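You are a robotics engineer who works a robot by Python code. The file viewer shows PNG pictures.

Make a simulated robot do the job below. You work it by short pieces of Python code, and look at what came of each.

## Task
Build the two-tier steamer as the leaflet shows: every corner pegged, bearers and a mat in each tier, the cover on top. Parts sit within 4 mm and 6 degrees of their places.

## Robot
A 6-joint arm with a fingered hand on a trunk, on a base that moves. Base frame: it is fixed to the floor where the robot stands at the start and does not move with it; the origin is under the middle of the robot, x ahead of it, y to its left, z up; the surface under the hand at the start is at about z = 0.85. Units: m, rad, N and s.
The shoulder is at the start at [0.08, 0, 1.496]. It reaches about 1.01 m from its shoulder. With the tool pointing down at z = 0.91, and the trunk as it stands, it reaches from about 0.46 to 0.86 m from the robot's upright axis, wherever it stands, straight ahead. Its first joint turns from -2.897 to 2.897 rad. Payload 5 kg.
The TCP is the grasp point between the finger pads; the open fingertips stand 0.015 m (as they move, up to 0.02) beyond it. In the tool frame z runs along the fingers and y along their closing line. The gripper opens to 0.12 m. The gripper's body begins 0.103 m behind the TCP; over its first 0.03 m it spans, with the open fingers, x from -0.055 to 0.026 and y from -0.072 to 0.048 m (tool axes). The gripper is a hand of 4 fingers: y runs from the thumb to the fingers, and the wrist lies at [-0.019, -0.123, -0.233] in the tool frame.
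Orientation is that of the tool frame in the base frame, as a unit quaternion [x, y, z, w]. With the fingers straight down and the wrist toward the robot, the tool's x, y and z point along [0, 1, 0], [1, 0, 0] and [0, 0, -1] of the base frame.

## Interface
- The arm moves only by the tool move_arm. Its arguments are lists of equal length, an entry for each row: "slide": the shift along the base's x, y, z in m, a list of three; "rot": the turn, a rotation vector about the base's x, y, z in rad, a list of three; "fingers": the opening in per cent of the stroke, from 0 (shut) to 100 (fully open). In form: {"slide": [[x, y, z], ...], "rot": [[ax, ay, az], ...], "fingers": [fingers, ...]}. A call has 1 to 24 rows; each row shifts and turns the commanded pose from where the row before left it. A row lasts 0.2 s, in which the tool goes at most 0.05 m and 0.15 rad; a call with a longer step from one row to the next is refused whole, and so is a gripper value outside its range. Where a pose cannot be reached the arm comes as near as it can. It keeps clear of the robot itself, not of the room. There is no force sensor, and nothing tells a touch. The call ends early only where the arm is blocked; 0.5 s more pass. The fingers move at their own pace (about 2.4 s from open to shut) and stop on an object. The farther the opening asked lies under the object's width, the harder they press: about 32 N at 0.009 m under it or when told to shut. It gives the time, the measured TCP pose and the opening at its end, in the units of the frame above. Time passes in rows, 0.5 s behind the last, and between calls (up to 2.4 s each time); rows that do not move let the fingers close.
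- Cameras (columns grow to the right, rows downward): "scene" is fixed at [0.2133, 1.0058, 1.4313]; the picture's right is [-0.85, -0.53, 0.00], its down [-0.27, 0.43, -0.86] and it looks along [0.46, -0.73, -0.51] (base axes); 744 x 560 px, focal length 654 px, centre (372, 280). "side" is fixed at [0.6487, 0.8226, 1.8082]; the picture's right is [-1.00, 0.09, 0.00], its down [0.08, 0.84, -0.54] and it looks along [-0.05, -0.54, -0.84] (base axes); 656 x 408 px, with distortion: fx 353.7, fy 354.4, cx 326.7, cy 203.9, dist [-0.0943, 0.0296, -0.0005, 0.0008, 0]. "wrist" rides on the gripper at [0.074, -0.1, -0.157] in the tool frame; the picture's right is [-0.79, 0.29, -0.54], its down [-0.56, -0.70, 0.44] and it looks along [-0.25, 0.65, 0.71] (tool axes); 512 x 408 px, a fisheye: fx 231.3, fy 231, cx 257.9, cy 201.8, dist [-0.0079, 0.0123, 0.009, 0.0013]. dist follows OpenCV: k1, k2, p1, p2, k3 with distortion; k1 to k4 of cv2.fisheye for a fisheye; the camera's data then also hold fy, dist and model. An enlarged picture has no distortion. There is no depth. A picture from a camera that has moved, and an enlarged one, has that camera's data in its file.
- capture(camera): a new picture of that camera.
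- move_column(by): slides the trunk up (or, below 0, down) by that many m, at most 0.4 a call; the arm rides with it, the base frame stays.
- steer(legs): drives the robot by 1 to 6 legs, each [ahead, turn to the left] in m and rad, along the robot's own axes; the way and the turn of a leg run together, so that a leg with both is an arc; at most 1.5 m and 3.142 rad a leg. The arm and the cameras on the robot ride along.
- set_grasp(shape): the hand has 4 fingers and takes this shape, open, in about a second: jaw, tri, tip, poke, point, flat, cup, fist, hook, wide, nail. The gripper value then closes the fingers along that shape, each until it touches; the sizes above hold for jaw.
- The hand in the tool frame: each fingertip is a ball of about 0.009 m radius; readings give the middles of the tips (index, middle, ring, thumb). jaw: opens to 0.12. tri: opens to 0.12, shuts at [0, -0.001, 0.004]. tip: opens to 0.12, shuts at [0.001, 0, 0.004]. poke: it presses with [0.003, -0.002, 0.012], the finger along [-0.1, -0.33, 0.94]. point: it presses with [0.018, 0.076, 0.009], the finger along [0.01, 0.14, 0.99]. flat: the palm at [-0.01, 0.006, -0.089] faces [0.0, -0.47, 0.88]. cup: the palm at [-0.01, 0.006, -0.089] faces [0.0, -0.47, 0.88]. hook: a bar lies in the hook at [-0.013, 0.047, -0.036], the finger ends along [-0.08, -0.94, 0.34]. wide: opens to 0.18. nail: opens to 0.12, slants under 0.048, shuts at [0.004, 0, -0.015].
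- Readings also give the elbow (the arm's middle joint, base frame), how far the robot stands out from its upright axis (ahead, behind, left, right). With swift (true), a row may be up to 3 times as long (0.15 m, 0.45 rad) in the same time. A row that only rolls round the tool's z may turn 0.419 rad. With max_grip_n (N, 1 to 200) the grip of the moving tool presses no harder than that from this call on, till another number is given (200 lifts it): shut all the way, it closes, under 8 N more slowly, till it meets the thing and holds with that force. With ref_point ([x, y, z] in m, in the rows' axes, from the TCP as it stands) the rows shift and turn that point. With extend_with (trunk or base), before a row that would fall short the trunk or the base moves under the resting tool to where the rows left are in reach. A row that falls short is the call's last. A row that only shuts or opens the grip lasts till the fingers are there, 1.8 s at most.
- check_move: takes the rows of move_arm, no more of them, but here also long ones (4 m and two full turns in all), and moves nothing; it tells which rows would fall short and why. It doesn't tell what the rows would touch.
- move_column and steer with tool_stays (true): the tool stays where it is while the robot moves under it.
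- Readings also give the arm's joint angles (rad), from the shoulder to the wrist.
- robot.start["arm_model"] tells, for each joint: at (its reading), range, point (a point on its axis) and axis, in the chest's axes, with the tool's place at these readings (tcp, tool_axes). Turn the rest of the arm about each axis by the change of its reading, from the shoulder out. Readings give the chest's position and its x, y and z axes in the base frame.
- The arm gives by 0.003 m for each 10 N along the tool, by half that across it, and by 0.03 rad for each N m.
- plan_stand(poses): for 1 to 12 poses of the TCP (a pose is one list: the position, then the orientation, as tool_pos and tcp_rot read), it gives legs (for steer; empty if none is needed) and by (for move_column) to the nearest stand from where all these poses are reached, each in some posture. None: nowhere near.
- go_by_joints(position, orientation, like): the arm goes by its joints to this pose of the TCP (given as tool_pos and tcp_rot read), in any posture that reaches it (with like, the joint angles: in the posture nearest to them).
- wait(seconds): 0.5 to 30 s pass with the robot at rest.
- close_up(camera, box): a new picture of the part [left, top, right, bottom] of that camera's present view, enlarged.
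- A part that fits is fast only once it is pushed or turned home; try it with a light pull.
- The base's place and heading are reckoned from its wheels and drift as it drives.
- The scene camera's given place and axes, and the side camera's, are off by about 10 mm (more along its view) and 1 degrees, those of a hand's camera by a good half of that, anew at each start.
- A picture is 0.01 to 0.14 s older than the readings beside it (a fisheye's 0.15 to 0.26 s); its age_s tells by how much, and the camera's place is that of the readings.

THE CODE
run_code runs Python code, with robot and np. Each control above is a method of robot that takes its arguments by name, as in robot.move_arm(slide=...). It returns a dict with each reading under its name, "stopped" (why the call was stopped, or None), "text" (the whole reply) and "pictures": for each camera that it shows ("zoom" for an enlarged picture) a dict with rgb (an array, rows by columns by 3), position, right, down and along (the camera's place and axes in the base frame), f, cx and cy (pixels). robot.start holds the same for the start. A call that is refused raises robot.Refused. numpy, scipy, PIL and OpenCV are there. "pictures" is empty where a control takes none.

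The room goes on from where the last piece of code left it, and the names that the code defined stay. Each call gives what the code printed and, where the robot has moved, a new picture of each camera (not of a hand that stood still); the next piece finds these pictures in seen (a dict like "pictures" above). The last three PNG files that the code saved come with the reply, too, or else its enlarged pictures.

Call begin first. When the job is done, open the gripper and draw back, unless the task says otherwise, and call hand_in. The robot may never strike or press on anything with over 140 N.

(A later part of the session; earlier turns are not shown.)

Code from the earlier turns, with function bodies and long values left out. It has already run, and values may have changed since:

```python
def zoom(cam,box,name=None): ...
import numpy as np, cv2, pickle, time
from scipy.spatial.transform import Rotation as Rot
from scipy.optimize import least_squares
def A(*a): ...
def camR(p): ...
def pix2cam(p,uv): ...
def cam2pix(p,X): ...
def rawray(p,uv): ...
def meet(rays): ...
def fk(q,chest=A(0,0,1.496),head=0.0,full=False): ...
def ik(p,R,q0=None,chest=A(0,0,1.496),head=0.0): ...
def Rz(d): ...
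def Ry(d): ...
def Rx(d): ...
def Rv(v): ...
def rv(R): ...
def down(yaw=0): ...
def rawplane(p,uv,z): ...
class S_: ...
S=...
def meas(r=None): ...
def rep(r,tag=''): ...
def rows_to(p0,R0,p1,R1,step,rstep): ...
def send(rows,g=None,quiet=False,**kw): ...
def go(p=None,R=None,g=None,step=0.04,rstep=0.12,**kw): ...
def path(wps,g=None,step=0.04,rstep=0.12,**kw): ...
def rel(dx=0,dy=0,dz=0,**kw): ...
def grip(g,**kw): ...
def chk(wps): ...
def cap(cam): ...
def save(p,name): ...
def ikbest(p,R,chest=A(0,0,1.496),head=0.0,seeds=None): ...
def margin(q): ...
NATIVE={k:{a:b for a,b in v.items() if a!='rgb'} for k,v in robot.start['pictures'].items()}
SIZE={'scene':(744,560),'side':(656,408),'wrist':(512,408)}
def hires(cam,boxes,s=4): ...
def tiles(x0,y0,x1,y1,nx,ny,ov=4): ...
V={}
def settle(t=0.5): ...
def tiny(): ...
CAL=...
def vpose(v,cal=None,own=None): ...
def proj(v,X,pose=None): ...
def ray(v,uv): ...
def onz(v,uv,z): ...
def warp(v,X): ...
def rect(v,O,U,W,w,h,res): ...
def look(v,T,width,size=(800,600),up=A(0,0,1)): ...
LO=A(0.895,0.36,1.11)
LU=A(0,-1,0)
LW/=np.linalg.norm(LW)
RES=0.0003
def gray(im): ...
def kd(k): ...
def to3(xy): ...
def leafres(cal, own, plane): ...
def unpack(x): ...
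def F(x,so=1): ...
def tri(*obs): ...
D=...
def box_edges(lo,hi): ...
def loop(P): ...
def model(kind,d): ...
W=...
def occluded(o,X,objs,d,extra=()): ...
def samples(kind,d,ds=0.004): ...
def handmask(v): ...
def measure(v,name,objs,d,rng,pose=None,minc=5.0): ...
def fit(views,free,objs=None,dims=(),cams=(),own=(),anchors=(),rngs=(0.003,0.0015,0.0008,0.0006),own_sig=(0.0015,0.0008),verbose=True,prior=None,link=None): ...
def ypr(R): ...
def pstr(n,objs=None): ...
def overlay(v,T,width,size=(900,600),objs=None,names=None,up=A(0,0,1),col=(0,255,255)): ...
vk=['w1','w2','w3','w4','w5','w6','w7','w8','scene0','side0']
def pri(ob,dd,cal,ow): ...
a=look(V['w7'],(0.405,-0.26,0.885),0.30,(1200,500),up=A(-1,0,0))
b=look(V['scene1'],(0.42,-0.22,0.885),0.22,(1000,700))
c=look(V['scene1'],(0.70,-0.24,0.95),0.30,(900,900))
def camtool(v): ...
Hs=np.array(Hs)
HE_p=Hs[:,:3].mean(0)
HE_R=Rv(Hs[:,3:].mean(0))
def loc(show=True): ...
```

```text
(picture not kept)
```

```python
print('1 mm steps')
for s_ in (-1,-1,1,1): rel(0.001*s_,quiet=True); settle(); loc()
print('40 mm + tail of 5x1 mm')
for s_ in (-1,1,-1,1):
    send([(A(0.035*s_,0,0),np.zeros(3))]+[(A(0.001*s_,0,0),np.zeros(3))]*5,quiet=True); settle(); loc()
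print('40 mm in 20 rows')
for s_ in (-1,1,-1,1): rel(0.04*s_,step=0.002,quiet=True); settle(); loc()
print('0.2 mm steps')
for i in range(8): rel(0.0002,quiet=True); settle(); loc()
print('3 mm then zeros')
for s_ in (-1,1,-1,1):
    send([(A(0.001*s_,0,0),np.zeros(3))]*3+[(np.zeros(3),np.zeros(3))]*8,quiet=True); settle(); loc()
tiny()
```

```text
1 mm steps
cmd [ 563.  220. 1000.] true-cmd [ 0.41 -1.92  0.73] [ 0.02 -0.14 -0.34]  read-true [ 1.29 -0.38  0.57]
cmd [ 562.  220. 1000.] true-cmd [ 0.58 -2.39  0.69] [ 0.03 -0.14 -0.34]  read-true [ 0.32 -0.31 -0.29]
cmd [ 563.  220. 1000.] true-cmd [ 0.34 -1.78  0.52] [-0.   -0.12 -0.35]  read-true [1.16 0.28 0.78]
cmd [ 564.  220. 1000.] true-cmd [-0.62 -1.79  0.53] [ 0.01 -0.13 -0.35]  read-true [1.02 0.29 0.77]
40 mm + tail of 5x1 mm
cmd [ 524.  220. 1000.] true-cmd [-0.71 -1.19 -0.65] [ 0.03 -0.11 -0.34]  read-true [0.31 0.59 0.85]
cmd [ 564.  220. 1000.] true-cmd [ 0.38 -1.65 -0.52] [ 0.02 -0.11 -0.34]  read-true [ 0.02 -0.45  0.92]
cmd [ 524.  220. 1000.] true-cmd [ 0.48 -1.75 -0.21] [ 0.04 -0.13 -0.34]  read-true [1.12 0.05 0.01]
cmd [ 564.  220. 1000.] true-cmd [-0.08 -1.93  0.12] [ 0.01 -0.13 -0.35]  read-true [ 1.18  0.03 -1.12]
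40 mm in 20 rows
cmd [ 524.  220. 1000.] true-cmd [-1.22 -1.96 -0.93] [ 0.04 -0.14 -0.34]  read-true [-0.08  0.96  0.43]
cmd [ 564.  220. 1000.] true-cmd [-0.56 -2.13 -0.58] [ 0.01 -0.13 -0.34]  read-true [ 1.16  1.63 -0.52]
cmd [ 524.  220. 1000.] true-cmd [-0.45 -1.57 -0.79] [ 0.03 -0.14 -0.35]  read-true [1.55 0.07 0.09]
cmd [ 564.  220. 1000.] true-cmd [-0.86 -2.49  0.04] [ 0.02 -0.11 -0.33]  read-true [-0.44  0.29 -0.04]
0.2 mm steps
cmd [ 564.2  220.  1000. ] true-cmd [-1.17 -2.47  0.04] [ 0.02 -0.13 -0.34]  read-true [-0.43  0.27 -0.04]
cmd [ 564.4  220.  1000. ] true-cmd [-0.53 -1.83 -0.05] [ 0.   -0.13 -0.35]  read-true [-0.27 -0.97  0.85]
cmd [ 564.6  220.  1000. ] true-cmd [-0.69 -1.83 -0.02] [ 0.01 -0.13 -0.35]  read-true [-0.31 -0.97  0.82]
cmd [ 564.8  220.  1000. ] true-cmd [-0.89 -1.84  0.  ] [ 0.01 -0.13 -0.35]  read-true [-0.31 -0.96  0.8 ]
cmd [ 565.  220. 1000.] true-cmd [-0.22 -1.22 -0.16] [ 0.   -0.12 -0.35]  read-true [-0.58 -0.58 -0.34]
cmd [ 565.2  220.  1000. ] true-cmd [-0.38 -1.25 -0.16] [ 0.01 -0.11 -0.34]  read-true [-0.62 -0.55 -0.34]
cmd [ 565.4  220.  1000. ] true-cmd [-0.59 -1.24 -0.12] [ 0.   -0.12 -0.35]  read-true [-0.61 -0.56 -0.38]
cmd [ 565.6  220.  1000. ] true-cmd [-0.79 -1.25 -0.11] [ 0.01 -0.12 -0.35]  read-true [-0.61 -0.55 -0.39]
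3 mm then zeros
cmd [ 562.6  220.  1000. ] true-cmd [ 0.01 -1.31 -0.22] [ 0.   -0.14 -0.35]  read-true [-0.61 -0.29 -0.08]
cmd [ 565.6  220.  1000. ] true-cmd [-0.2  -1.92 -0.59] [ 0.01 -0.12 -0.35]  read-true [-0.6  -0.48  0.79]
cmd [ 562.6  220.  1000. ] true-cmd [ 0.22 -1.8  -0.67] [ 0.03 -0.12 -0.34]  read-true [-1.52 -0.8   0.77]
cmd [ 565.6  220.  1000. ] true-cmd [-0.56 -1.42  0.15] [ 0.01 -0.12 -0.34]  read-true [ 0.76 -0.68 -0.25]
at 139 s; pictures: scene, wrist, side, t.png
```

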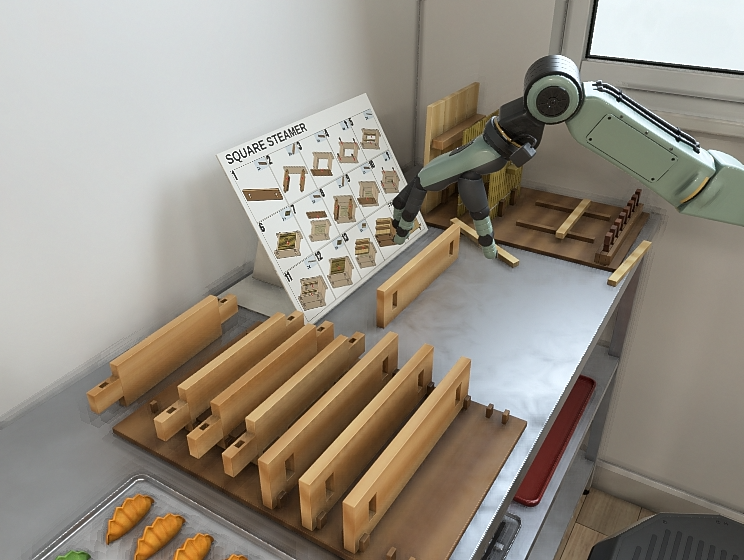

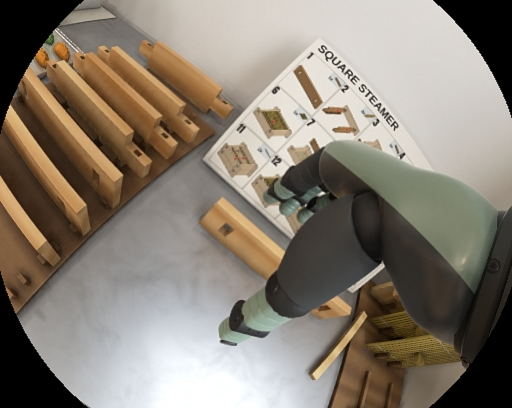

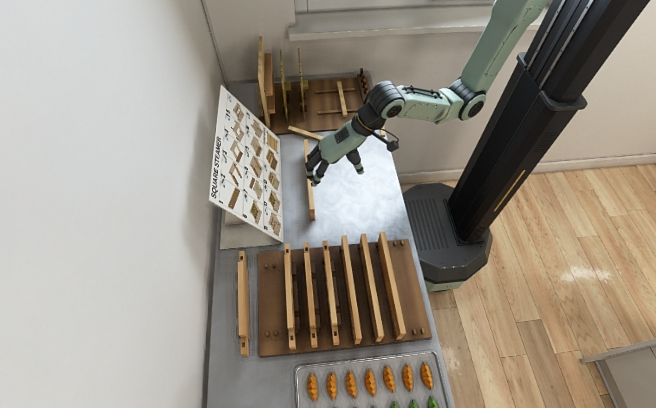

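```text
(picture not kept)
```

```python
S.p=S.p+A(-0.45,-1.75,-0.3)/1000; S.R=Rv(np.radians([0.02,-0.125,-0.345]))@S.R
for p,R in [((0.39,0.133,0.905),down(0)),((0.39,0.133,1.0),down(0)),((0.405,-0.15,0.91),down(0)),((0.36,-0.14,0.86),down(0)),((0.721,0.515,0.912),down(0)),((0.846,0.52,0.902),down(0)),((0.41,0.028,0.93),down(0))]:
    print(p, np.round(ikbest(p,R)[0],2)); chk([(p,R)])
```

```text
(0.39, 0.133, 0.905) [-0.55 -0.4   0.    2.18 -0.34 -1.23  0.57]
would fall short: row 1 (row 1: the arm would meet the robot's body; short by 0.048 m and 0.035 rad; the last pose is in reach with the trunk moved by -0.15 m; with extend_with the robot looks for a place from which the rows are in reach)
fingertips at the last pose, as now bent (base frame): [[0.459, 0.141, 0.901], [0.459, 0.119, 0.9], [0.46, 0.097, 0.905], [0.32, 0.133, 0.903]]
(0.39, 0.133, 1.0) [-0.55 -0.33  0.    2.42 -0.32 -1.52  0.47]
would fall short: row 1 (row 1: the arm would meet the robot's body; short by 0.017 m and 0.017 rad; the last pose is in reach with the trunk moved by -0.05 m; with extend_with the robot looks for a place from which the rows are in reach)
fingertips at the last pose, as now bent (base frame): [[0.459, 0.141, 0.996], [0.459, 0.119, 0.995], [0.46, 0.097, 1.0], [0.32, 0.133, 0.998]]
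(0.405, -0.15, 0.91) [ 0.7  -0.28  0.    2.11  0.41 -1.33 -0.7 ]
would fall short: row 1 (row 1: the arm would meet the robot's body; short by 0.107 m and 0.035 rad; another posture of the arm reaches the last pose; with extend_with the robot looks for a place from which the rows are in reach)
fingertips at the last pose, as now bent (base frame): [[0.474, -0.142, 0.906], [0.474, -0.164, 0.905], [0.475, -0.186, 0.91], [0.335, -0.15, 0.908]]
(0.36, -0.14, 0.86) [ 0.79 -0.39  0.    2.04  0.48 -1.21 -0.86]
would fall short: row 1 (row 1: the arm would meet the robot's body; short by 0.2 m and 0.07 rad; the last pose is in reach with the trunk moved by -0.15 m; with extend_with the robot looks for a place from which the rows are in reach)
fingertips at the last pose, as now bent (base frame): [[0.429, -0.132, 0.856], [0.429, -0.154, 0.855], [0.43, -0.176, 0.86], [0.29, -0.14, 0.858]]
(0.721, 0.515, 0.912) [-0.76  1.01  0.    0.21 -0.62 -0.75  1.11]
would fall short: row 1 (row 1: the arm is stretched; short by 0.049 m and 0.017 rad; the last pose is in reach with the trunk moved by -0.15 m; with extend_with the robot looks for a place from which the rows are in reach)
fingertips at the last pose, as now bent (base frame): [[0.79, 0.523, 0.908], [0.79, 0.501, 0.907], [0.791, 0.479, 0.912], [0.651, 0.515, 0.91]]
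(0.846, 0.52, 0.902) [-0.65  1.02  0.    0.21 -0.59 -0.6   1.02]
would fall short: row 1 (row 1: the arm is stretched; short by 0.142 m and 0.052 rad; no clear posture reaches the last pose from here; it does with the base 0.2 m ahead and 0.0 to the left and the trunk moved by -0.3; with extend_with the robot looks for a place from which the rows are in reach)
fingertips at the last pose, as now bent (base frame): [[0.915, 0.528, 0.898], [0.915, 0.506, 0.897], [0.916, 0.484, 0.902], [0.776, 0.52, 0.9]]
(0.41, 0.028, 0.93) [-0.04 -0.42  0.    2.26 -0.03 -1.2   0.04]
would fall short: row 1 (row 1: the arm would meet the robot's body; short by 0.066 m and 0.052 rad; no clear posture reaches the last pose from here; it does with the base -0.1 m ahead and 0.0 to the left; it does with the tool turned by [0.0, 0.262, 0.0] rad about the base axes; with extend_with the robot looks for a place from which the rows are in reach)
fingertips at the last pose, as now bent (base frame): [[0.479, 0.036, 0.926], [0.479, 0.014, 0.925], [0.48, -0.008, 0.93], [0.34, 0.028, 0.928]]
at 139 s; pictures: scene, wrist, side
```

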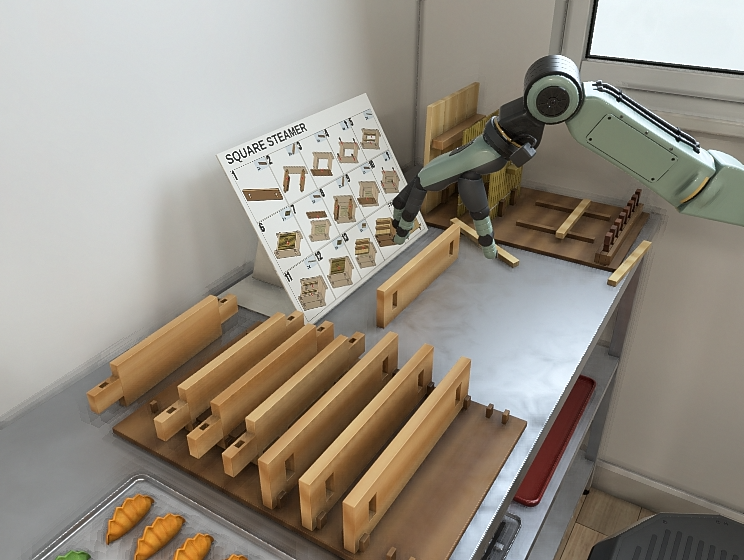

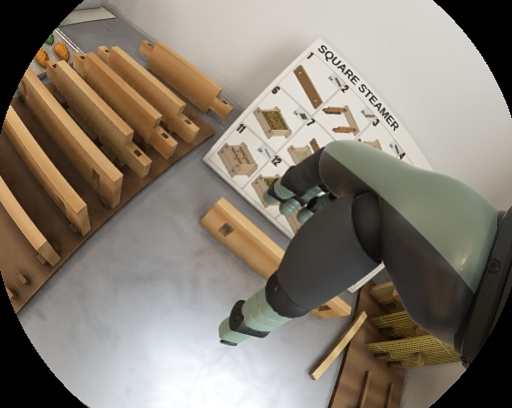

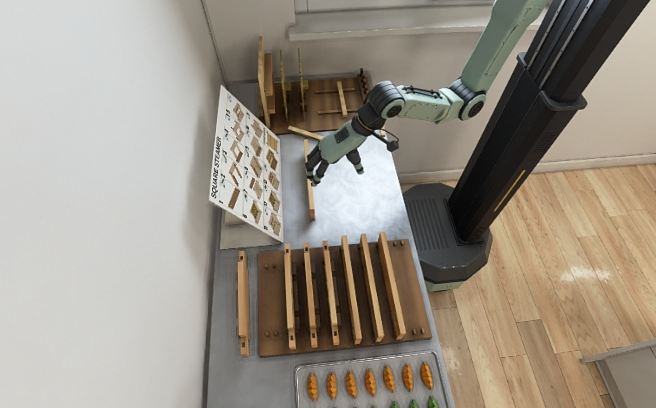

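```python
def feas(p,R,bx,by,head=0.0,zs=(1.56,1.48,1.40,1.32,1.25)):
    best=(-9,None,None)
    for z in zs:
        q,e=ik(np.array(p,float),R,A(0,0.3,0,1.4,0,-1.3,0),A(bx,by,z),head)
        m=min(margin(q),q[1]+0.27,(q[3]-0.3)*0.6) if e<1e-3 else -e
        if m>best[0]: best=(m,z,q)
    return best
tasks={'T1':((0.613,0.513,0.912),down(0)),'T3':((0.721,0.515,0.912),down(0)),'T4':((0.846,0.52,0.902),down(0)),'M2':((0.451,0.512,0.912),down(0)),
'L+':((0.49,0.238,0.99),down(90)),'L-':((0.49,0.238,0.99),down(-90)),'R-':((0.49,0.028,0.99),down(-90)),'R+':((0.49,0.028,0.99),down(90)),'Mn':((0.385,0.133,0.905),down(0)),
'pgR':((0.415,0.028,0.92),down(0)),'pgL':((0.415,0.238,0.92),down(0)),'pg1':((0.405,-0.15,0.9),down(0)),'pg8':((0.405,-0.36,0.9),down(0)),'Be':((0.355,-0.14,0.86),down(0)),'cov':((0.78,-0.26,1.2),down(0)),'B4':((0.82,-0.26,0.865),down(0))}
print('          ',' '.join('%9s'%k for k in tasks))
for bx,by in [(0,0),(-0.1,0),(-0.13,0),(-0.1,0.1),(-0.1,0.2),(-0.05,0.3),(0,0.3),(-0.1,0.35),(0,0.45)]:
    out=[]
    for k,(p,R) in tasks.items():
        m,z,q=feas(p,R,bx,by); out.append('%5.2f@%3d'%(m,z*100))
    print('%5.2f %4.2f'%(bx,by),' '.join(out))
```

```text
T1        T3        T4        M2        L+        L-        R-        R+        Mn       pgR       pgL       pg1       pg8        Be       cov        B4
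 0.00 0.00  0.50@132  0.26@125 -0.06@125  0.58@148  0.36@156 -0.04@156 -0.01@156  0.08@156 -0.01@132 -0.02@132  0.18@140  0.09@132  0.40@148 -0.00@132  0.54@156  0.42@125
-0.10 0.00  0.31@125 -0.04@125 -0.13@125  0.55@140  0.43@156  0.05@156  0.09@156  0.19@156  0.18@132  0.20@140  0.36@140  0.26@140  0.54@156  0.20@132  0.21@140 -0.03@125
-0.13 0.00  0.16@125 -0.06@125 -0.15@125  0.51@140  0.46@156  0.13@156  0.13@156  0.24@156  0.24@132  0.27@140  0.42@140  0.32@140  0.59@148  0.26@132 -0.01@140 -0.05@125
-0.10 0.10  0.52@132  0.14@125 -0.08@125  0.64@148  0.30@156  0.03@156  0.19@156  0.12@156  0.13@132  0.23@140  0.25@140  0.40@140  0.53@148  0.28@132 -0.02@140 -0.06@125
-0.10 0.20  0.60@140  0.42@125 -0.05@125  0.47@148  0.20@156  0.08@156  0.31@156  0.11@156  0.16@132  0.33@140  0.20@140  0.52@156  0.45@132  0.44@140 -0.06@140 -0.10@125
-0.05 0.30  0.59@140  0.58@132  0.23@125  0.29@140  0.05@156  0.13@156  0.41@156  0.05@156  0.16@132  0.34@140  0.11@140  0.59@148  0.20@125  0.58@148 -0.08@140 -0.12@125
 0.00 0.30  0.52@140  0.67@140  0.46@125  0.20@140 -0.00@156  0.10@156  0.38@156 -0.02@156  0.07@132  0.28@140 -0.01@132  0.52@156  0.30@125  0.53@148 -0.05@140 -0.09@125
-0.10 0.35  0.65@140  0.55@132 -0.01@125  0.34@140  0.11@156  0.23@156  0.51@156  0.07@148  0.32@140  0.49@148  0.26@140  0.53@140 -0.04@125  0.53@140 -0.14@140 -0.18@125
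 0.00 0.45  0.42@140  0.66@140  0.56@125  0.04@132 -0.03@156  0.32@156  0.56@156  0.00@148  0.29@148  0.55@156  0.21@140  0.37@140 -0.08@125  0.40@140 -0.14@140 -0.17@125
at 139 s; pictures: none, as the robot has not moved
```

```python
def boxof(cam,X,pad=4,minsz=0):
    v=dict(NATIVE[cam]); v['cam']=cam
    if cam=='wrist':
        o,R=S.p+S.R@HE_p,S.R@HE_R; uv=cam2pix(v,(np.atleast_2d(X)-o)@R)
    else: uv=proj(v,X)
    lo=uv.min(0)-pad; hi=uv.max(0)+pad; c=(lo+hi)/2; h=np.maximum((hi-lo)/2,minsz/2)
    return [c[0]-h[0],c[1]-h[1],c[0]+h[0],c[1]+h[1]]
def cube(c,h):
    h=np.ones(3)*h; return np.array([np.array(c)+h*A(i,j,k) for i in(-1,1) for j in(-1,1) for k in(-1,1)])
def handview(cam,axis):
    v=hires(cam,[boxof(cam,cube(S.p+A(0,0,0.06),(0.08,0.04,0.08)))],s=4)
    U=S.R[:,1] if axis=='y' else S.R[:,0]
    im=rect(v,S.p-0.1*U-0.14*S.R[:,2],U,S.R[:,2],0.2,0.17,0.0005).copy()
    for i in range(0,400,40): cv2.line(im,(i,0),(i,340),(255,0,0) if i==200 else (255,255,0),1)
    for j in range(0,340,40): cv2.line(im,(0,j),(400,j),(255,0,0) if j==280 else (255,255,0),1)
    return im
path([((0.50,0.30,1.08),down(0))]); 
ims=[];ims2=[]
for sh,g in [('jaw',25),('tri',25),('tip',20),('nail',20)]:
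    r=robot.set_grasp(shape=sh); S.g=100; grip(g,quiet=True); r=settle(1); print(sh,r['grip_width'],r['fingertips'])
    ims.append(handview('side','y')); ims2.append(handview('scene','y'))
save(np.vstack([np.hstack(ims),np.hstack(ims2)]),'a.png')
```

```text
t=140.7 p [0.5019 0.3002 1.0798] err mm [ 1.9  0.2 -0.2] rot err deg [-0.08 -0.08  0.32] w 0.12 
jaw 0.0295 [[0.0087, 0.0246, 0.0047], [-0.015, 0.0232, 0.0056], [-0.0345, 0.0244, -0.0001], [-0.0004, -0.025, 0.0039]]
tri 0.0302 [[0.011, 0.0231, 0.004], [-0.0112, 0.0234, 0.0045], [-0.0332, -0.0091, -0.0654], [0.0, -0.0249, 0.0027]]
tip 0.0229 [[0.0014, 0.0212, 0.0059], [-0.0127, -0.0032, -0.0546], [-0.033, -0.0083, -0.065], [0.0005, -0.0222, 0.0042]]
nail 0.0241 [[0.0038, 0.0211, -0.0152], [-0.0114, -0.0041, -0.0572], [-0.0332, -0.0081, -0.065], [0.003, -0.0218, -0.016]]
at 158 s; pictures: scene, wrist, side, a.png
```

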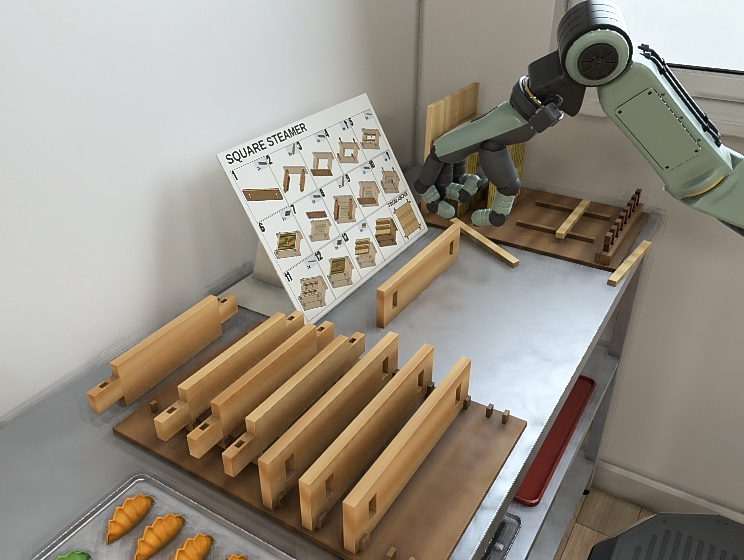

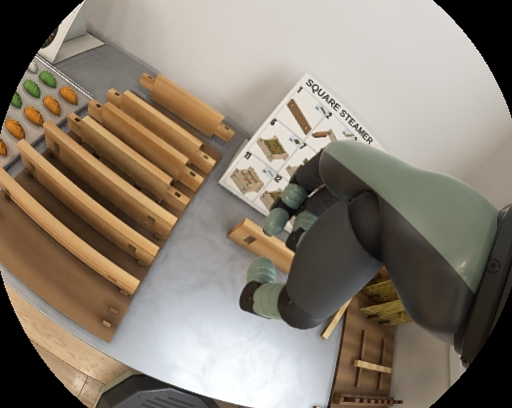

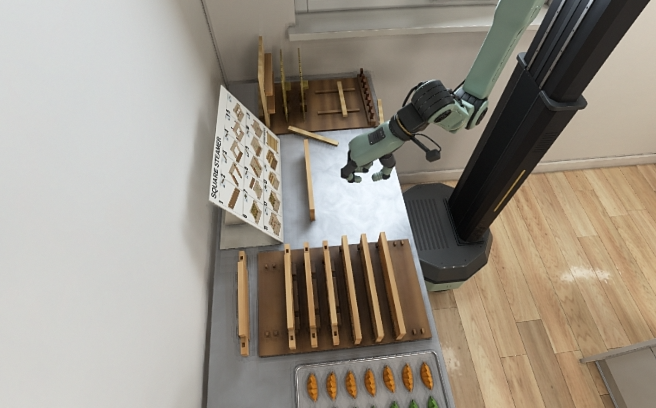

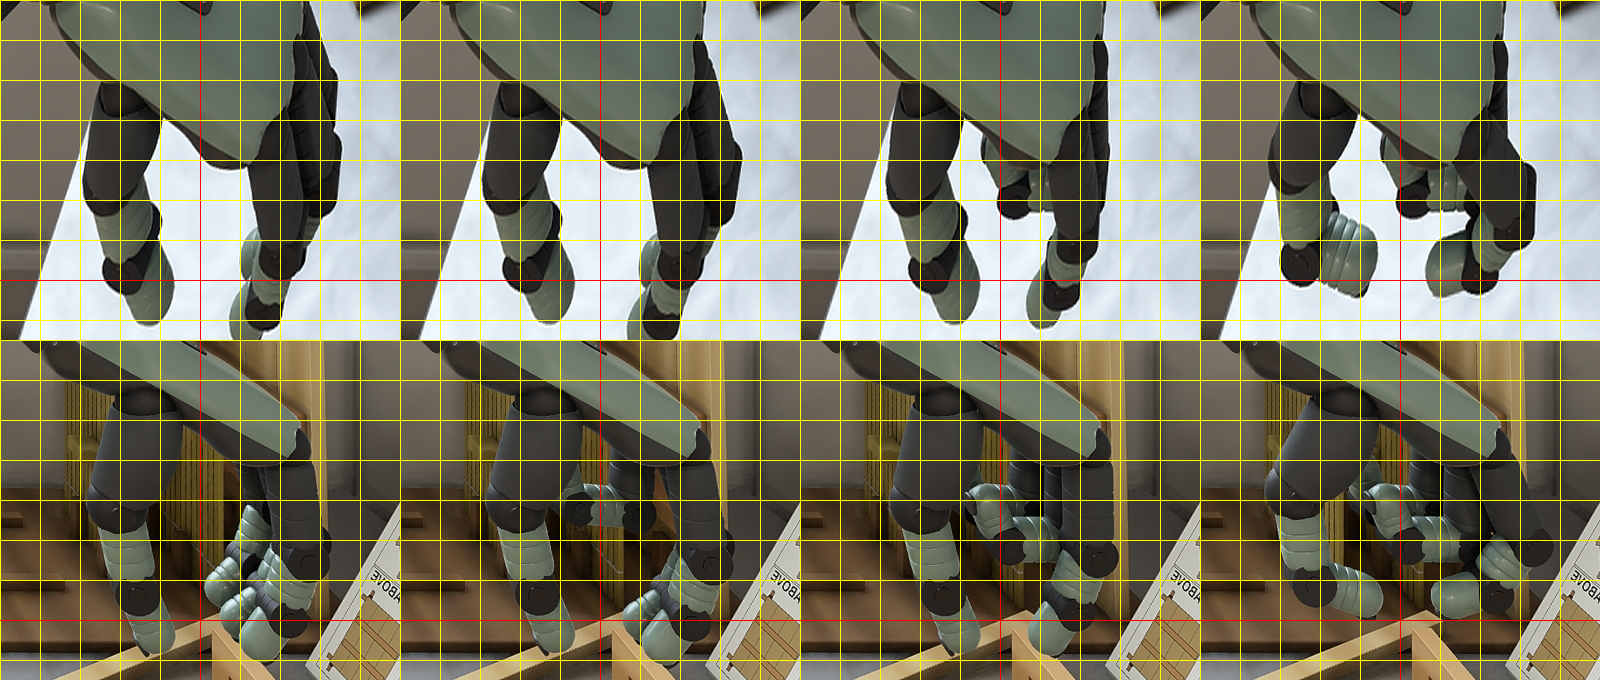

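```python
o,_=vpose(V['scene0']); Pq=A(0.52,0.33,1.06); xq=o-Pq; xq/=np.linalg.norm(xq); yq=np.cross(A(0,0,-1),xq); yq/=np.linalg.norm(yq); Rq=np.stack([xq,yq,np.cross(xq,yq)],1)
chk([(Pq,Rq)])
go(Pq,Rq,step=0.01,rstep=0.05)
def handview(cam,U,sz=0.0004):
    v=hires(cam,[boxof(cam,cube(S.p-0.04*S.R[:,2],0.06))],s=5)
    im=rect(v,S.p-0.08*U-0.10*S.R[:,2],U,S.R[:,2],0.16,0.13,sz).copy(); h,w=im.shape[:2]
    ov=im.copy()
    for i in range(0,w,25): cv2.line(ov,(i,0),(i,h),(255,0,0) if i==200 else (255,255,0),1)
    for j in range(0,h,25): cv2.line(ov,(0,j),(w,j),(255,0,0) if j==250 else (255,255,0),1)
    return cv2.addWeighted(im,0.55,ov,0.45,0)
ims=[]
for sh,g in [('tip',20),('tip',8),('tri',20),('tri',10),('jaw',20),('jaw',10)]:
    if sh!=S.last['shape']: r=robot.set_grasp(shape=sh); S.g=100
    grip(g,quiet=True); r=settle(1); print(sh,r['grip_width'],r['fingertips'])
    ims.append(handview('scene',S.R[:,1]))
save(np.vstack([np.hstack(ims[0::2]),np.hstack(ims[1::2])]),'a.png')
```

```text
every row is in reach
fingertips at the last pose, as now bent (base frame): [[0.541, 0.336, 1.076], [0.532, 0.296, 1.105], [0.538, 0.274, 1.103], [0.502, 0.316, 1.076]]
 t=161.0 p [0.5198 0.3299 1.0607] err mm [-0.2 -0.1  0.7] rot err deg [-0.   -0.15  0.21] w 0.0241 
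tip 0.0232 [[0.001, 0.0211, 0.0047], [-0.0106, -0.0036, -0.055], [-0.0332, -0.0081, -0.065], [0.0002, -0.022, 0.003]]
tip 0.0105 [[0.0021, 0.0138, 0.0049], [-0.0109, -0.0041, -0.0561], [-0.0331, -0.0079, -0.0651], [-0.0001, -0.0145, 0.0034]]
tri 0.0238 [[0.011, 0.0216, 0.0042], [-0.0117, 0.0204, 0.0051], [-0.0329, -0.0077, -0.066], [0.0003, -0.0217, 0.0035]]
tri 0.0111 [[0.0109, 0.0144, 0.0049], [-0.0106, 0.0152, 0.0053], [-0.033, -0.0086, -0.0653], [0.0004, -0.016, 0.0048]]
jaw 0.0223 [[0.0089, 0.0215, 0.0051], [-0.0131, 0.0206, 0.0059], [-0.034, 0.0219, -0.001], [-0.0006, -0.022, 0.0035]]
jaw 0.0115 [[0.0087, 0.0146, 0.0058], [-0.0132, 0.0148, 0.0046], [-0.0354, 0.0168, -0.0001], [0.0002, -0.0159, 0.0038]]
at 181 s; pictures: scene, wrist, side, a.png
```

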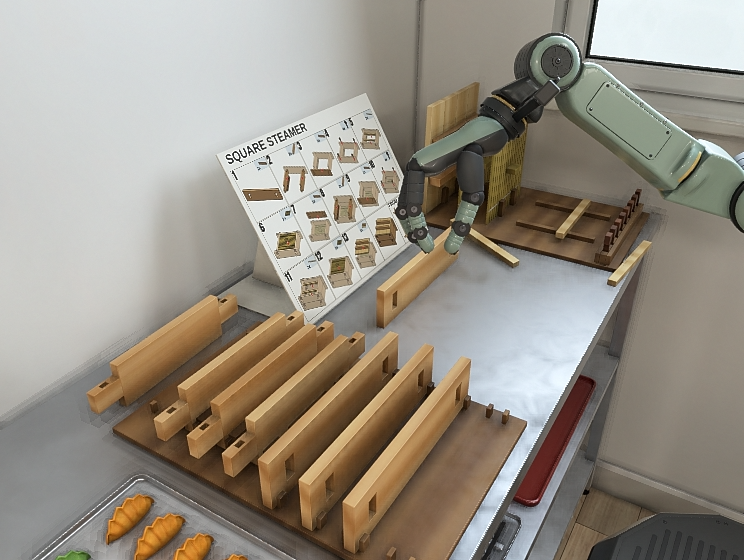

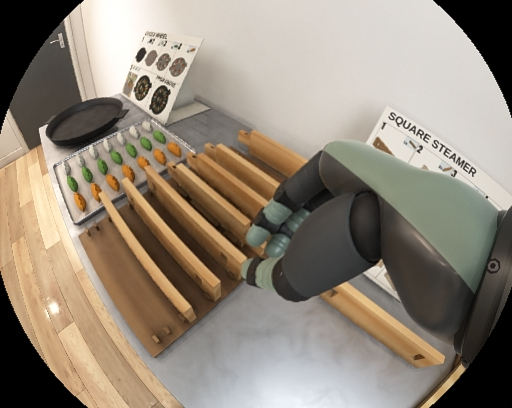

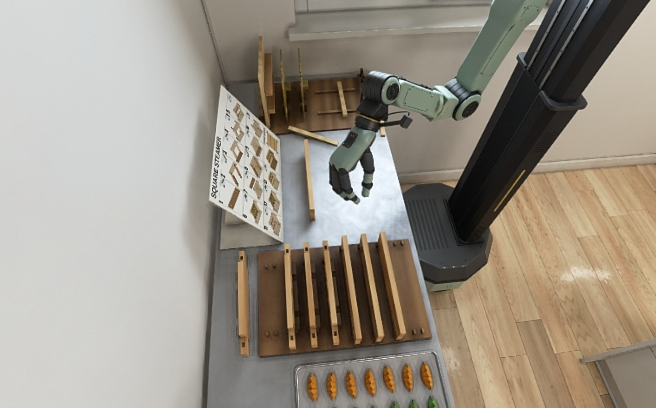

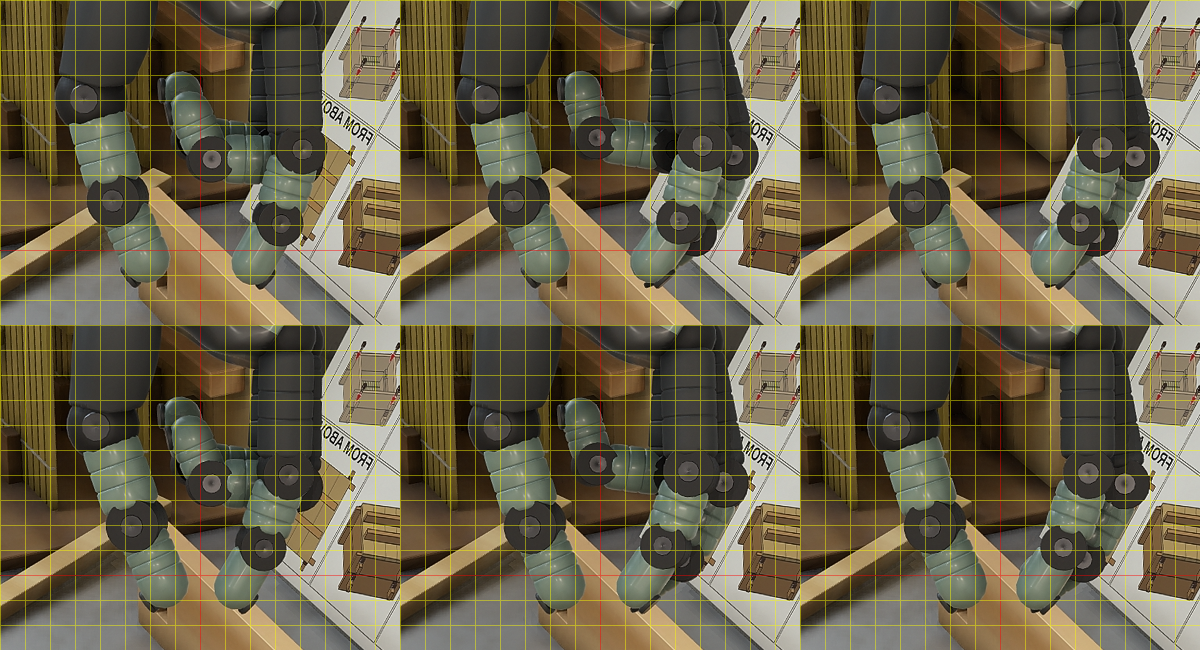

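```python
lib = r'''
if 'BT' not in globals(): BT=[np.eye(3),np.zeros(3)]
def meas(r=None):
    r=r or S.last
    return BT[0]@A(*r['tool_pos'])+BT[1],BT[0]@Rot.from_quat(r['tcp_rot']).as_matrix()
def basepose():
    x,y,h=S.last['robot x, y, heading']; c=BT[0]@A(*S.last['chest position'])+BT[1]; ax=BT[0]@np.array(S.last['chest axes'][0])
    return c,float(np.arctan2(ax[1],ax[0]))
def send(rows,g=None,quiet=False,**kw):
    if g is not None: S.g=float(g)
    r=None
    for i in range(0,len(rows),24):
        ch=rows[i:i+24]
        r=robot.move_arm(slide=[[float(x) for x in BT[0].T@a] for a,b in ch],rot=[[float(x) for x in BT[0].T@b] for a,b in ch],fingers=[S.g]*len(ch),**kw)
        for a,b in ch: S.p=S.p+a; S.R=Rv(b)@S.R
        S.last=r
        if r['stopped']:
            rep(r,'!!'); print(r['text']); S.p,S.R=meas(r); raise RuntimeError('stopped: '+str(r['stopped']))
    if not quiet: rep(r)
    return r
def ramp(p0,R0,p1,R1,step,rstep,tail=True,head=True):
    d=p1-p0; w=rv(R1@R0.T); L=max(np.linalg.norm(d)/step,np.linalg.norm(w)/rstep)   # length in full rows
    if L<1e-9: return [(d,w)]
    small=min(1.0,0.001/step); t=[]; s=small
    if tail:
        t=[small]*2
        while s<1: t.append(s); s*=2
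    h=[0.25,0.5] if head and step>0.004 else []
    while sum(t)+sum(h)>L and (t or h):
        if h: h.pop()
        else: t.pop()
    rest=L-sum(t)-sum(h); cap_=min(1.0,max(t)*2) if t else (small if tail else 1.0)
    n=int(np.ceil(rest/cap_-1e-9)); seq=h+([rest/n]*n if n>0 else [])+t[::-1]
    return [(d*x/L,w*x/L) for x in seq]
def go(p=None,R=None,g=None,step=0.02,rstep=0.08,tail=True,**kw):
    p=S.p if p is None else np.array(p,float); R=S.R if R is None else R
    return send(ramp(S.p,S.R,p,R,step,rstep,tail),g,**kw)
def path(wps,g=None,step=0.02,rstep=0.08,**kw):
    rows=[]; p0,R0=S.p,S.R
    for i,(p,R) in enumerate(wps):
        p=p0 if p is None else np.array(p,float); R=R0 if R is None else R
        rows+=ramp(p0,R0,p,R,step,rstep,tail=i==len(wps)-1,head=i==0); p0,R0=p,R
    return send(rows,g,**kw)
def chk(wps,show=True):
    p0,R0=S.p,S.R; sl=[]; ro=[]
    for p,R in wps:
        p=p0 if p is None else np.array(p,float); R=R0 if R is None else R
        sl.append([float(x) for x in BT[0].T@(p-p0)]); ro.append([float(x) for x in BT[0].T@rv(R@R0.T)]); p0,R0=p,R
    r=robot.check_move(slide=sl,rot=ro,fingers=[S.g]*len(sl)); t=r['text'].split('\n')[0]
    if show: print(t)
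    return t.startswith('every row')
def safe(wps,**kw):
    if not chk(wps,False): chk(wps); raise RuntimeError('not in reach')
    return path(wps,**kw)
def settle(t=0.5):
    r=robot.wait(seconds=t); S.last=r; return r
def tiny(): save(np.zeros((8,8,3),np.uint8),'t.png')
def shape(sh,g=None):
    S.last=robot.set_grasp(shape=sh); S.g=100.
    if g is not None: grip(g,quiet=True); settle()
    print(sh,S.last['grip_width'])
def column(z,stay=False):
    by=z-S.last['chest position'][2]
    if abs(by)<0.003: return
    r=robot.move_column(by=float(by),**({'tool_stays':True} if stay else {})); S.last=r
    if not stay: S.p=S.p+A(0,0,by)
    rep(r,'column %.3f'%r['chest position'][2])
    if r['stopped']: S.p,S.R=meas(); raise RuntimeError(r['stopped'])
def drive(legs,**kw):
    r=robot.steer(legs=[[float(a),float(b)] for a,b in legs],**kw); S.last=r; S.p,S.R=meas(); print('drive',r['robot x, y, heading'],r['stopped'],'tool',S.p)
    if r['stopped']: raise RuntimeError(r['stopped'])
def shot(cam,boxes,s=4):
    v=hires(cam,boxes,s)
    if cam=='wrist': v['B']=[BT[0].copy(),BT[1].copy()]
    v['cmd']=(S.p.copy(),S.R.copy()); return v
def camtool(v):
    o,R=vpose(v); return o-R@HE_R.T@HE_p, R@HE_R.T
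def boxof(cam,X,pad=4,minsz=0):
    v=dict(NATIVE[cam]); v['cam']=cam
    if cam=='wrist':
        o,R=S.p+S.R@HE_p,S.R@HE_R; uv=cam2pix(v,(np.atleast_2d(X)-o)@R)
    else: uv=proj(v,X)
    lo=uv.min(0)-pad; hi=uv.max(0)+pad; c=(lo+hi)/2; h=np.maximum((hi-lo)/2,minsz/2)
    return [c[0]-h[0],c[1]-h[1],c[0]+h[0],c[1]+h[1]]
def cube(c,h):
    h=np.ones(3)*h; return np.array([np.array(c)+h*A(i,j,k) for i in(-1,1) for j in(-1,1) for k in(-1,1)])
def corners(names,objs=None):
    objs=objs or W
    return np.concatenate([model(objs[n][0],D)[0].reshape(-1,3)@objs[n][2].T+objs[n][1] for n in names])
def cover(cam,X,mag=4.5,pad=5):
    b=boxof(cam,X,pad); w,h=SIZE[cam]
    if cam=='wrist': b=[max(b[0],15),max(b[1],15),min(b[2],400),min(b[3],400)]; ow,oh=512,512
    else: b=[max(b[0],0),max(b[1],0),min(b[2],w),min(b[3],h)]; ow,oh=w,h
    return tiles(*b,int(np.ceil((b[2]-b[0])*mag/ow)),int(np.ceil((b[3]-b[1])*mag/oh)),3)
def snap(X,cams=('scene','side','wrist')):
    settle()
    return [shot(c,cover(c,X,{'scene':4.2,'side':4.5,'wrist':2.6}[c]),{'scene':5,'side':5,'wrist':4}[c]) for c in cams]
def store(): pickle.dump(dict(CAL=CAL,D=D,W=W,BT=BT,HE=(HE_p,HE_R)),open('state.pkl','wb'))
'''
open('lib6.py','w').write(lib); exec(lib)
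safe([((0.55,0.10,1.16),down(0))])
drive([[-0.25,0],[0,0.927],[0.25,0],[0,-0.927]])
print(S.last['text'])
```

```text
t=185.1 p [0.5516 0.1    1.1617] err mm [ 1.6 -0.   1.7] rot err deg [0.24 0.24 0.49] w 0.0115 
drive [-0.1024, 0.2139, 0.011] None tool [0.4438 0.32   1.1599]
clock: 194.4
tool_pos: [0.4438, 0.32, 1.1599]
tcp_rot: [0.703, 0.711, 0.0, 0.0]
grip_width: 0.0115
shape: jaw
fingertips: [[0.0087, 0.0146, 0.0058], [-0.0132, 0.0148, 0.0046], [-0.0354, 0.0168, -0.0001], [0.0002, -0.0159, 0.0038]]
joint angles: [-0.23, 0.293, 0.0, 2.332, -0.15, -1.988, 0.124]
elbow: [0.1263, 0.2528, 1.1177]
trunk travel left (down, up): [-0.775, 0.065]
robot x, y, heading: [-0.1024, 0.2139, 0.011]
stands out: [0.614, 0.296, 0.338, 0.338]
chest position: [-0.1055, 0.2128, 1.496]
chest axes: [[0.9999, 0.0129, 0.0], [-0.0129, 0.9999, -0.0002], [0.0, 0.0002, 1.0]]
at 194 s; pictures: scene, wrist, side
```

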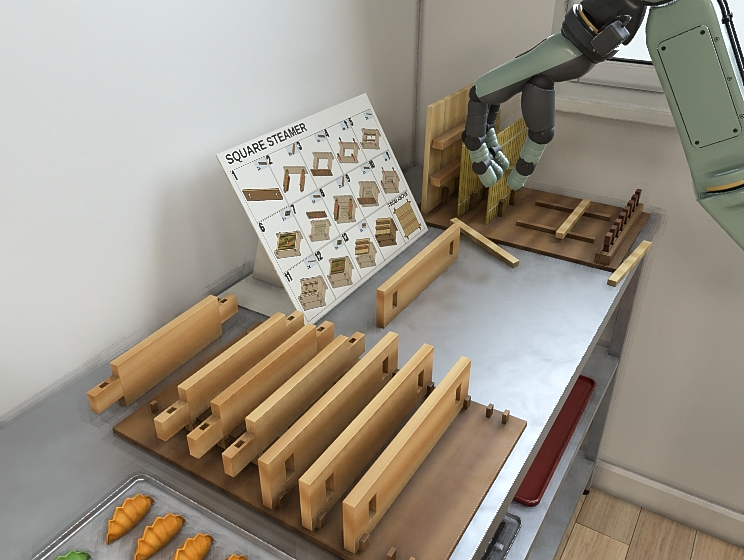

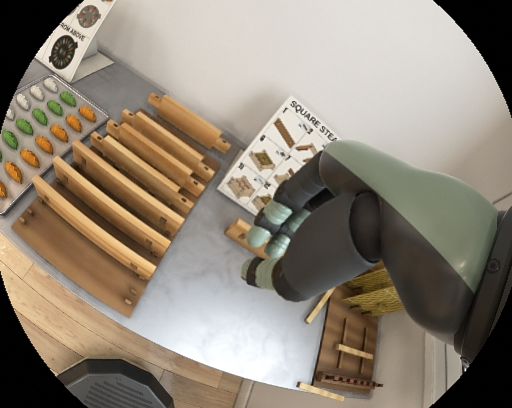

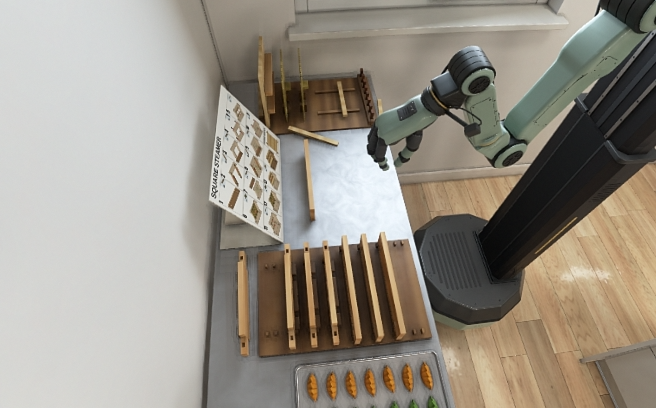

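```python
lib = r'''
nL=Rv([0,D['lp0'],D['lp1']])@np.cross(LU,LW); LO2=LO+D['lp2']*nL; LU2=Rv([0,D['lp0'],D['lp1']])@LU; LW2=Rv([0,D['lp0'],D['lp1']])@LW
LREF=rect(V['scene0'],LO2,LU2,LW2,0.47,0.33,RES); sift=cv2.SIFT_create(5000)
LK,LD=sift.detectAndCompute(cv2.cvtColor(LREF,cv2.COLOR_RGB2GRAY),None)
def l3(xy): return LO2+(xy[...,0:1]+0.5)*RES*LU2+(xy[...,1:2]+0.5)*RES*LW2
def leafloc(v):
    for it in range(2):
        im=rect(v,LO2,LU2,LW2,0.47,0.33,RES); kk,dd=sift.detectAndCompute(cv2.cvtColor(im,cv2.COLOR_RGB2GRAY),None)
        ms=[a for a,b in cv2.BFMatcher().knnMatch(LD,dd,k=2) if a.distance<0.75*b.distance and np.hypot(*(np.array(LK[a.queryIdx].pt)-kk[a.trainIdx].pt))<230]
        a=np.float32([LK[m.queryIdx].pt for m in ms]); b=np.float32([kk[m.trainIdx].pt for m in ms])
        Hm,inl=cv2.findHomography(a,b,cv2.RANSAC,2.5); inl=inl.ravel()>0
        X=l3(a[inl]); d=pix2cam(v,proj(v,l3(b[inl]))); o0,R0=vpose(v,own=np.zeros(6))
        def f(e):
            c=(X-o0-e[3:])@(Rv(e[:3])@R0); return np.r_[np.cross(c,d).ravel()/0.0003,e[:2]/0.002,e[5]/0.002]
        v['own']=least_squares(f,np.zeros(6),loss='soft_l1',x_scale=0.001).x
    return inl.sum()
def rebase(v,setB=True):
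    p,R=camtool(v); pr=A(*v['reading']['tool_pos']); Rr=Rot.from_quat(v['reading']['tcp_rot']).as_matrix()
    print('true-cmd',np.round((p-S.p)*1000,2),np.round(np.degrees(rv(R@S.R.T)),2))
    if setB:
        # heading from the camera's axes, which are given with more digits
        o0,R0=vpose(dict(v,B=None),own=np.zeros(6)); o1,R1=vpose(v); h=rv(R1@R0.T)[2]
        BT[0]=Rv([0,0,h]); BT[1]=o1-BT[0]@o0; BT[1][2]=0
        print('BT',np.degrees(h),BT[1])
    S.p,S.R=p,R
def reloc(anchors,leaf=True,setB=True):
    settle(); v=shot('wrist',tiles(25,30,340,330,2,2))
    if leaf: print('leaflet matches',leafloc(v),np.round(np.degrees(v['own'][:3]),2),np.round(v['own'][3:]*1000,1))
    if anchors: fit([v],{},anchors=anchors,own=[0],own_sig=(0.05,0.05),rngs=(0.002,0.001,0.0006),verbose=2)
    rebase(v,setB); return v
'''
open('lib7.py','w').write(lib); exec(lib)
safe([((0.53,0.20,1.02),down(0))])
v=reloc(list(W)); tiny()
```

```text
t=198.0 p [0.5292 0.2001 1.0213] err mm [-0.8  0.1  1.3] rot err deg [0.   0.32 0.16] w 0.011 
leaflet matches 313 [-0.03 -0.14 -0.27] [ 5.3 -7.6 -1.1]
M1 p(mm) [644.9 133.6 884.2] ypr [90.62  0.01 -0.08] | wr:97/194 | sd []
T1 p(mm) [612.9 513.5 894.1] ypr [90.61  0.02 -0.18] | wr:148/165 | sd []
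T2 p(mm) [667.  514.1 894.1] ypr [90.61  0.02 -0.32] | wr:153/177 | sd []
T3 p(mm) [721.  514.6 894. ] ypr [90.59  0.04 -0.31] | wr:137/162 | sd []
M4 p(mm) [558.8 513.  894.1] ypr [90.61 -0.   -0.02] | wr:103/130 | sd []
M3 p(mm) [504.8 512.4 894.1] ypr [90.62 -0.04  0.02] | wr:93/102 | sd []
M2 p(mm) [450.7 511.8 894.2] ypr [90.61 -0.02 -0.06] | wr:64/79 | sd []
T4 p(mm) [846.2 520.  883.9] ypr [-87.28  -0.02   0.57] | wr:164/206 | sd []
own 0 [-0.04 -0.13 -0.28] [ 5.36 -7.38 -1.09]
true-cmd [ 4.44 -7.2   1.26] [0.02 0.2  0.  ]
BT -0.2754208082599098 [ 0.004  -0.0053  0.    ]
at 199 s; pictures: scene, wrist, side, t.png
```

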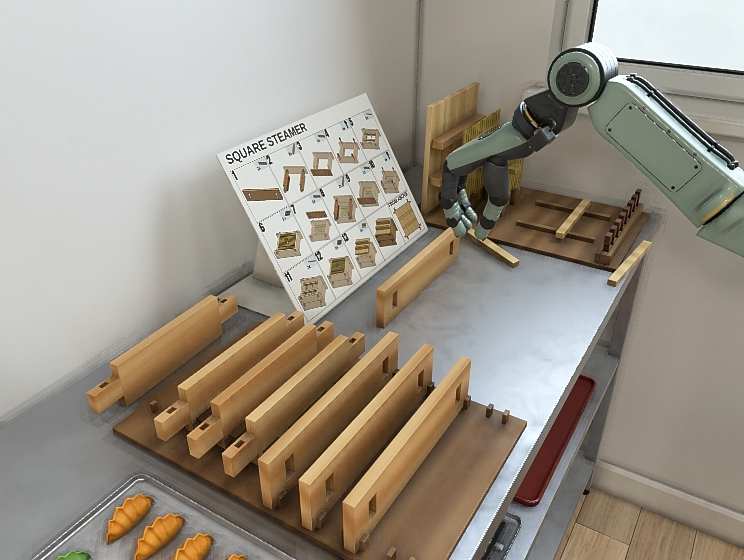

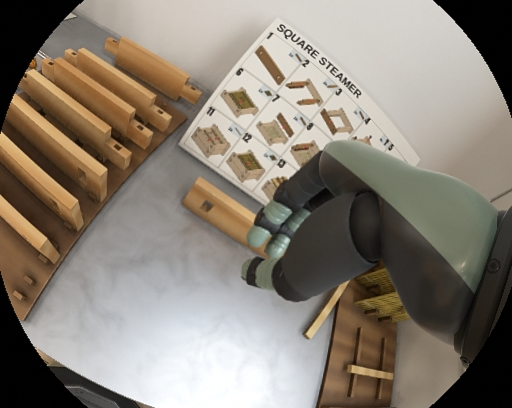

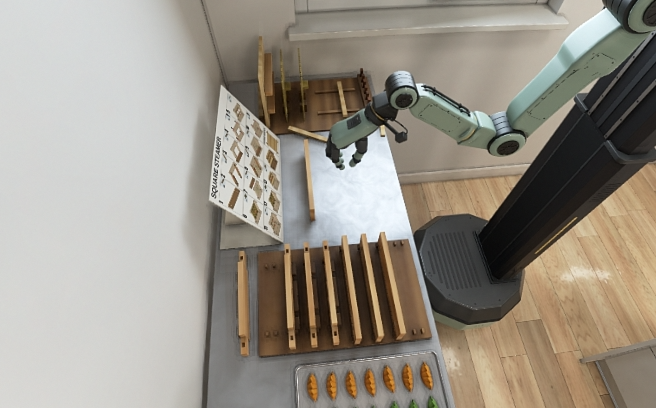

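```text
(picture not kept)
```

```python
store()
def Mpose(n): return W[n][1],ypr(W[n][2])[0]
grip(21,quiet=True)
safe([((0.58,0.35,1.02),down(0.6))])
column(1.30,stay=True)
p,y=Mpose('T3'); PG=A(p[0],p[1],p[2]+0.035-0.010); RG=down(y-90)
safe([(PG+A(0,0,0.045),RG)])
print(S.last['joint angles'],S.last['elbow'])
def here(anchors,setB=False):
    settle(); v=shot('wrist',cover('wrist',corners(anchors),2.0))
    fit([v],{},anchors=anchors,own=[0],own_sig=(0.004,0.003),rngs=(0.003,0.0012,0.0006),verbose=False); rebase(v,setB); return v
v=here(['T1','T2','T3','M4','T4'])
chk([(PG,RG),(PG+A(0,0,0.1),RG)]); print(S.last['fingertips']); tiny()
```

```text
t=202.5 p [0.5803 0.3492 1.0196] err mm [ 0.3 -0.8 -0.4] rot err deg [ 0.16  0.   -0.15] w 0.0227 
column 1.300 t=205.9 p [0.5804 0.3494 1.0201] err mm [ 0.4 -0.6  0.1] rot err deg [ 0.16  0.   -0.15] w 0.0227 
 t=210.0 p [0.7204 0.5125 0.9629] err mm [-0.6 -2.2 -1.1] rot err deg [ 0.16  0.   -0.14] w 0.0227 
[-0.422, 0.946, 0.0, 1.04, -0.251, -1.388, 0.394] [0.2964, 0.3596, 1.094]
true-cmd [-0.2  -1.05 -1.32] [ 0.15 -0.18 -0.17]
every row is in reach
[[0.0081, 0.0211, 0.0049], [-0.0136, 0.0209, 0.0047], [-0.0346, 0.0216, 0.0007], [-0.0001, -0.022, 0.004]]
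at 210 s; pictures: scene, wrist, side, t.png
```

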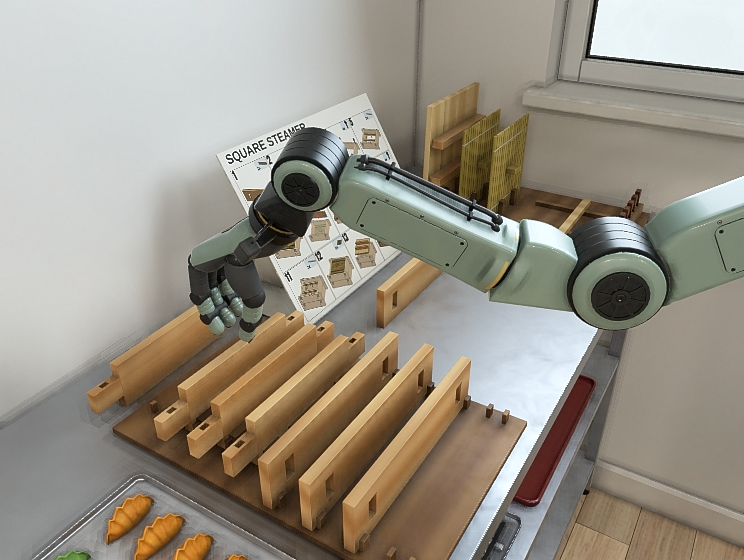

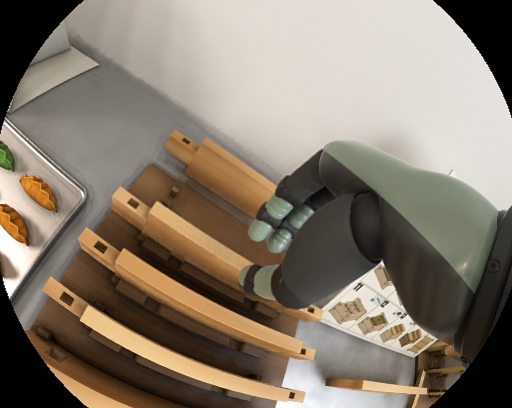

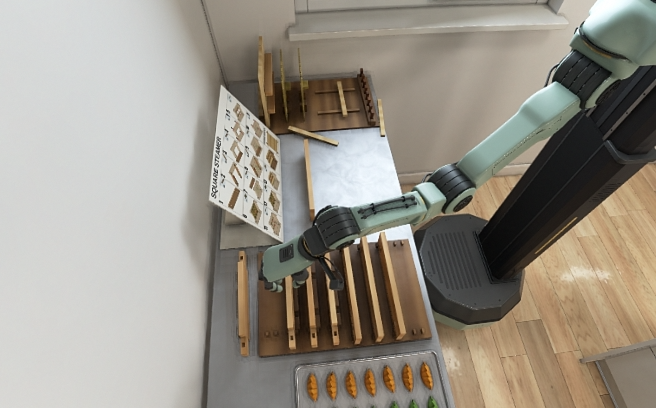

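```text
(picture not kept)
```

```python
V['scene2']=shot('scene',tiles(410,70,670,300,2,3),5); V['side2']=shot('side',tiles(245,25,400,155,2,2),6)
go(PG+A(0.0003,0,0),RG,step=0.004)
r=grip(0,max_grip_n=20); r=settle(); print(r['grip_width'],r['fingertips']); rep(r)
vs=snap(corners(['T3']))
o=dict(W); fit(vs,{'T3':'xyzabc'},objs=o,anchors=['T1','T2','M4','T4'],own=[2]); print(pstr('T3'))
save(overlay(vs[0],PG,0.32,(800,560),objs=o,names=['T3']),'a.png')
```

```text
t=213.7 p [0.7212 0.5154 0.9191] err mm [-0.2  0.7  0.1] rot err deg [ 0.16  0.   -0.14] w 0.0227 
 t=214.8 p [0.7215 0.5155 0.9189] err mm [ 0.1  0.8 -0.1] rot err deg [ 0.24 -0.08 -0.14] w 0.0078 
0.0058 [[0.0083, 0.0109, 0.0051], [-0.0151, 0.0117, 0.0045], [-0.0366, 0.0125, 0.0014], [0.0002, -0.0155, 0.0037]]
 t=215.3 p [0.7213 0.5156 0.9188] err mm [-0.1  0.9 -0.2] rot err deg [ 0.32 -0.16 -0.06] w 0.0058 
T3 p(mm) [720.4 514.5 893.9] ypr [90.42  0.01 -0.25] | sc:134/152 si:87/107 wr:132/153 | sd [0.1 0.1 0.1 0.8 2.3 0.6]
own 2 [ 0.02 -0.05  0.02] [ 0.41  0.47 -0.15]
T3 p(mm) [721.  514.6 894. ] ypr [90.59  0.04 -0.31]
at 216 s; pictures: scene, wrist, side, a.png
```

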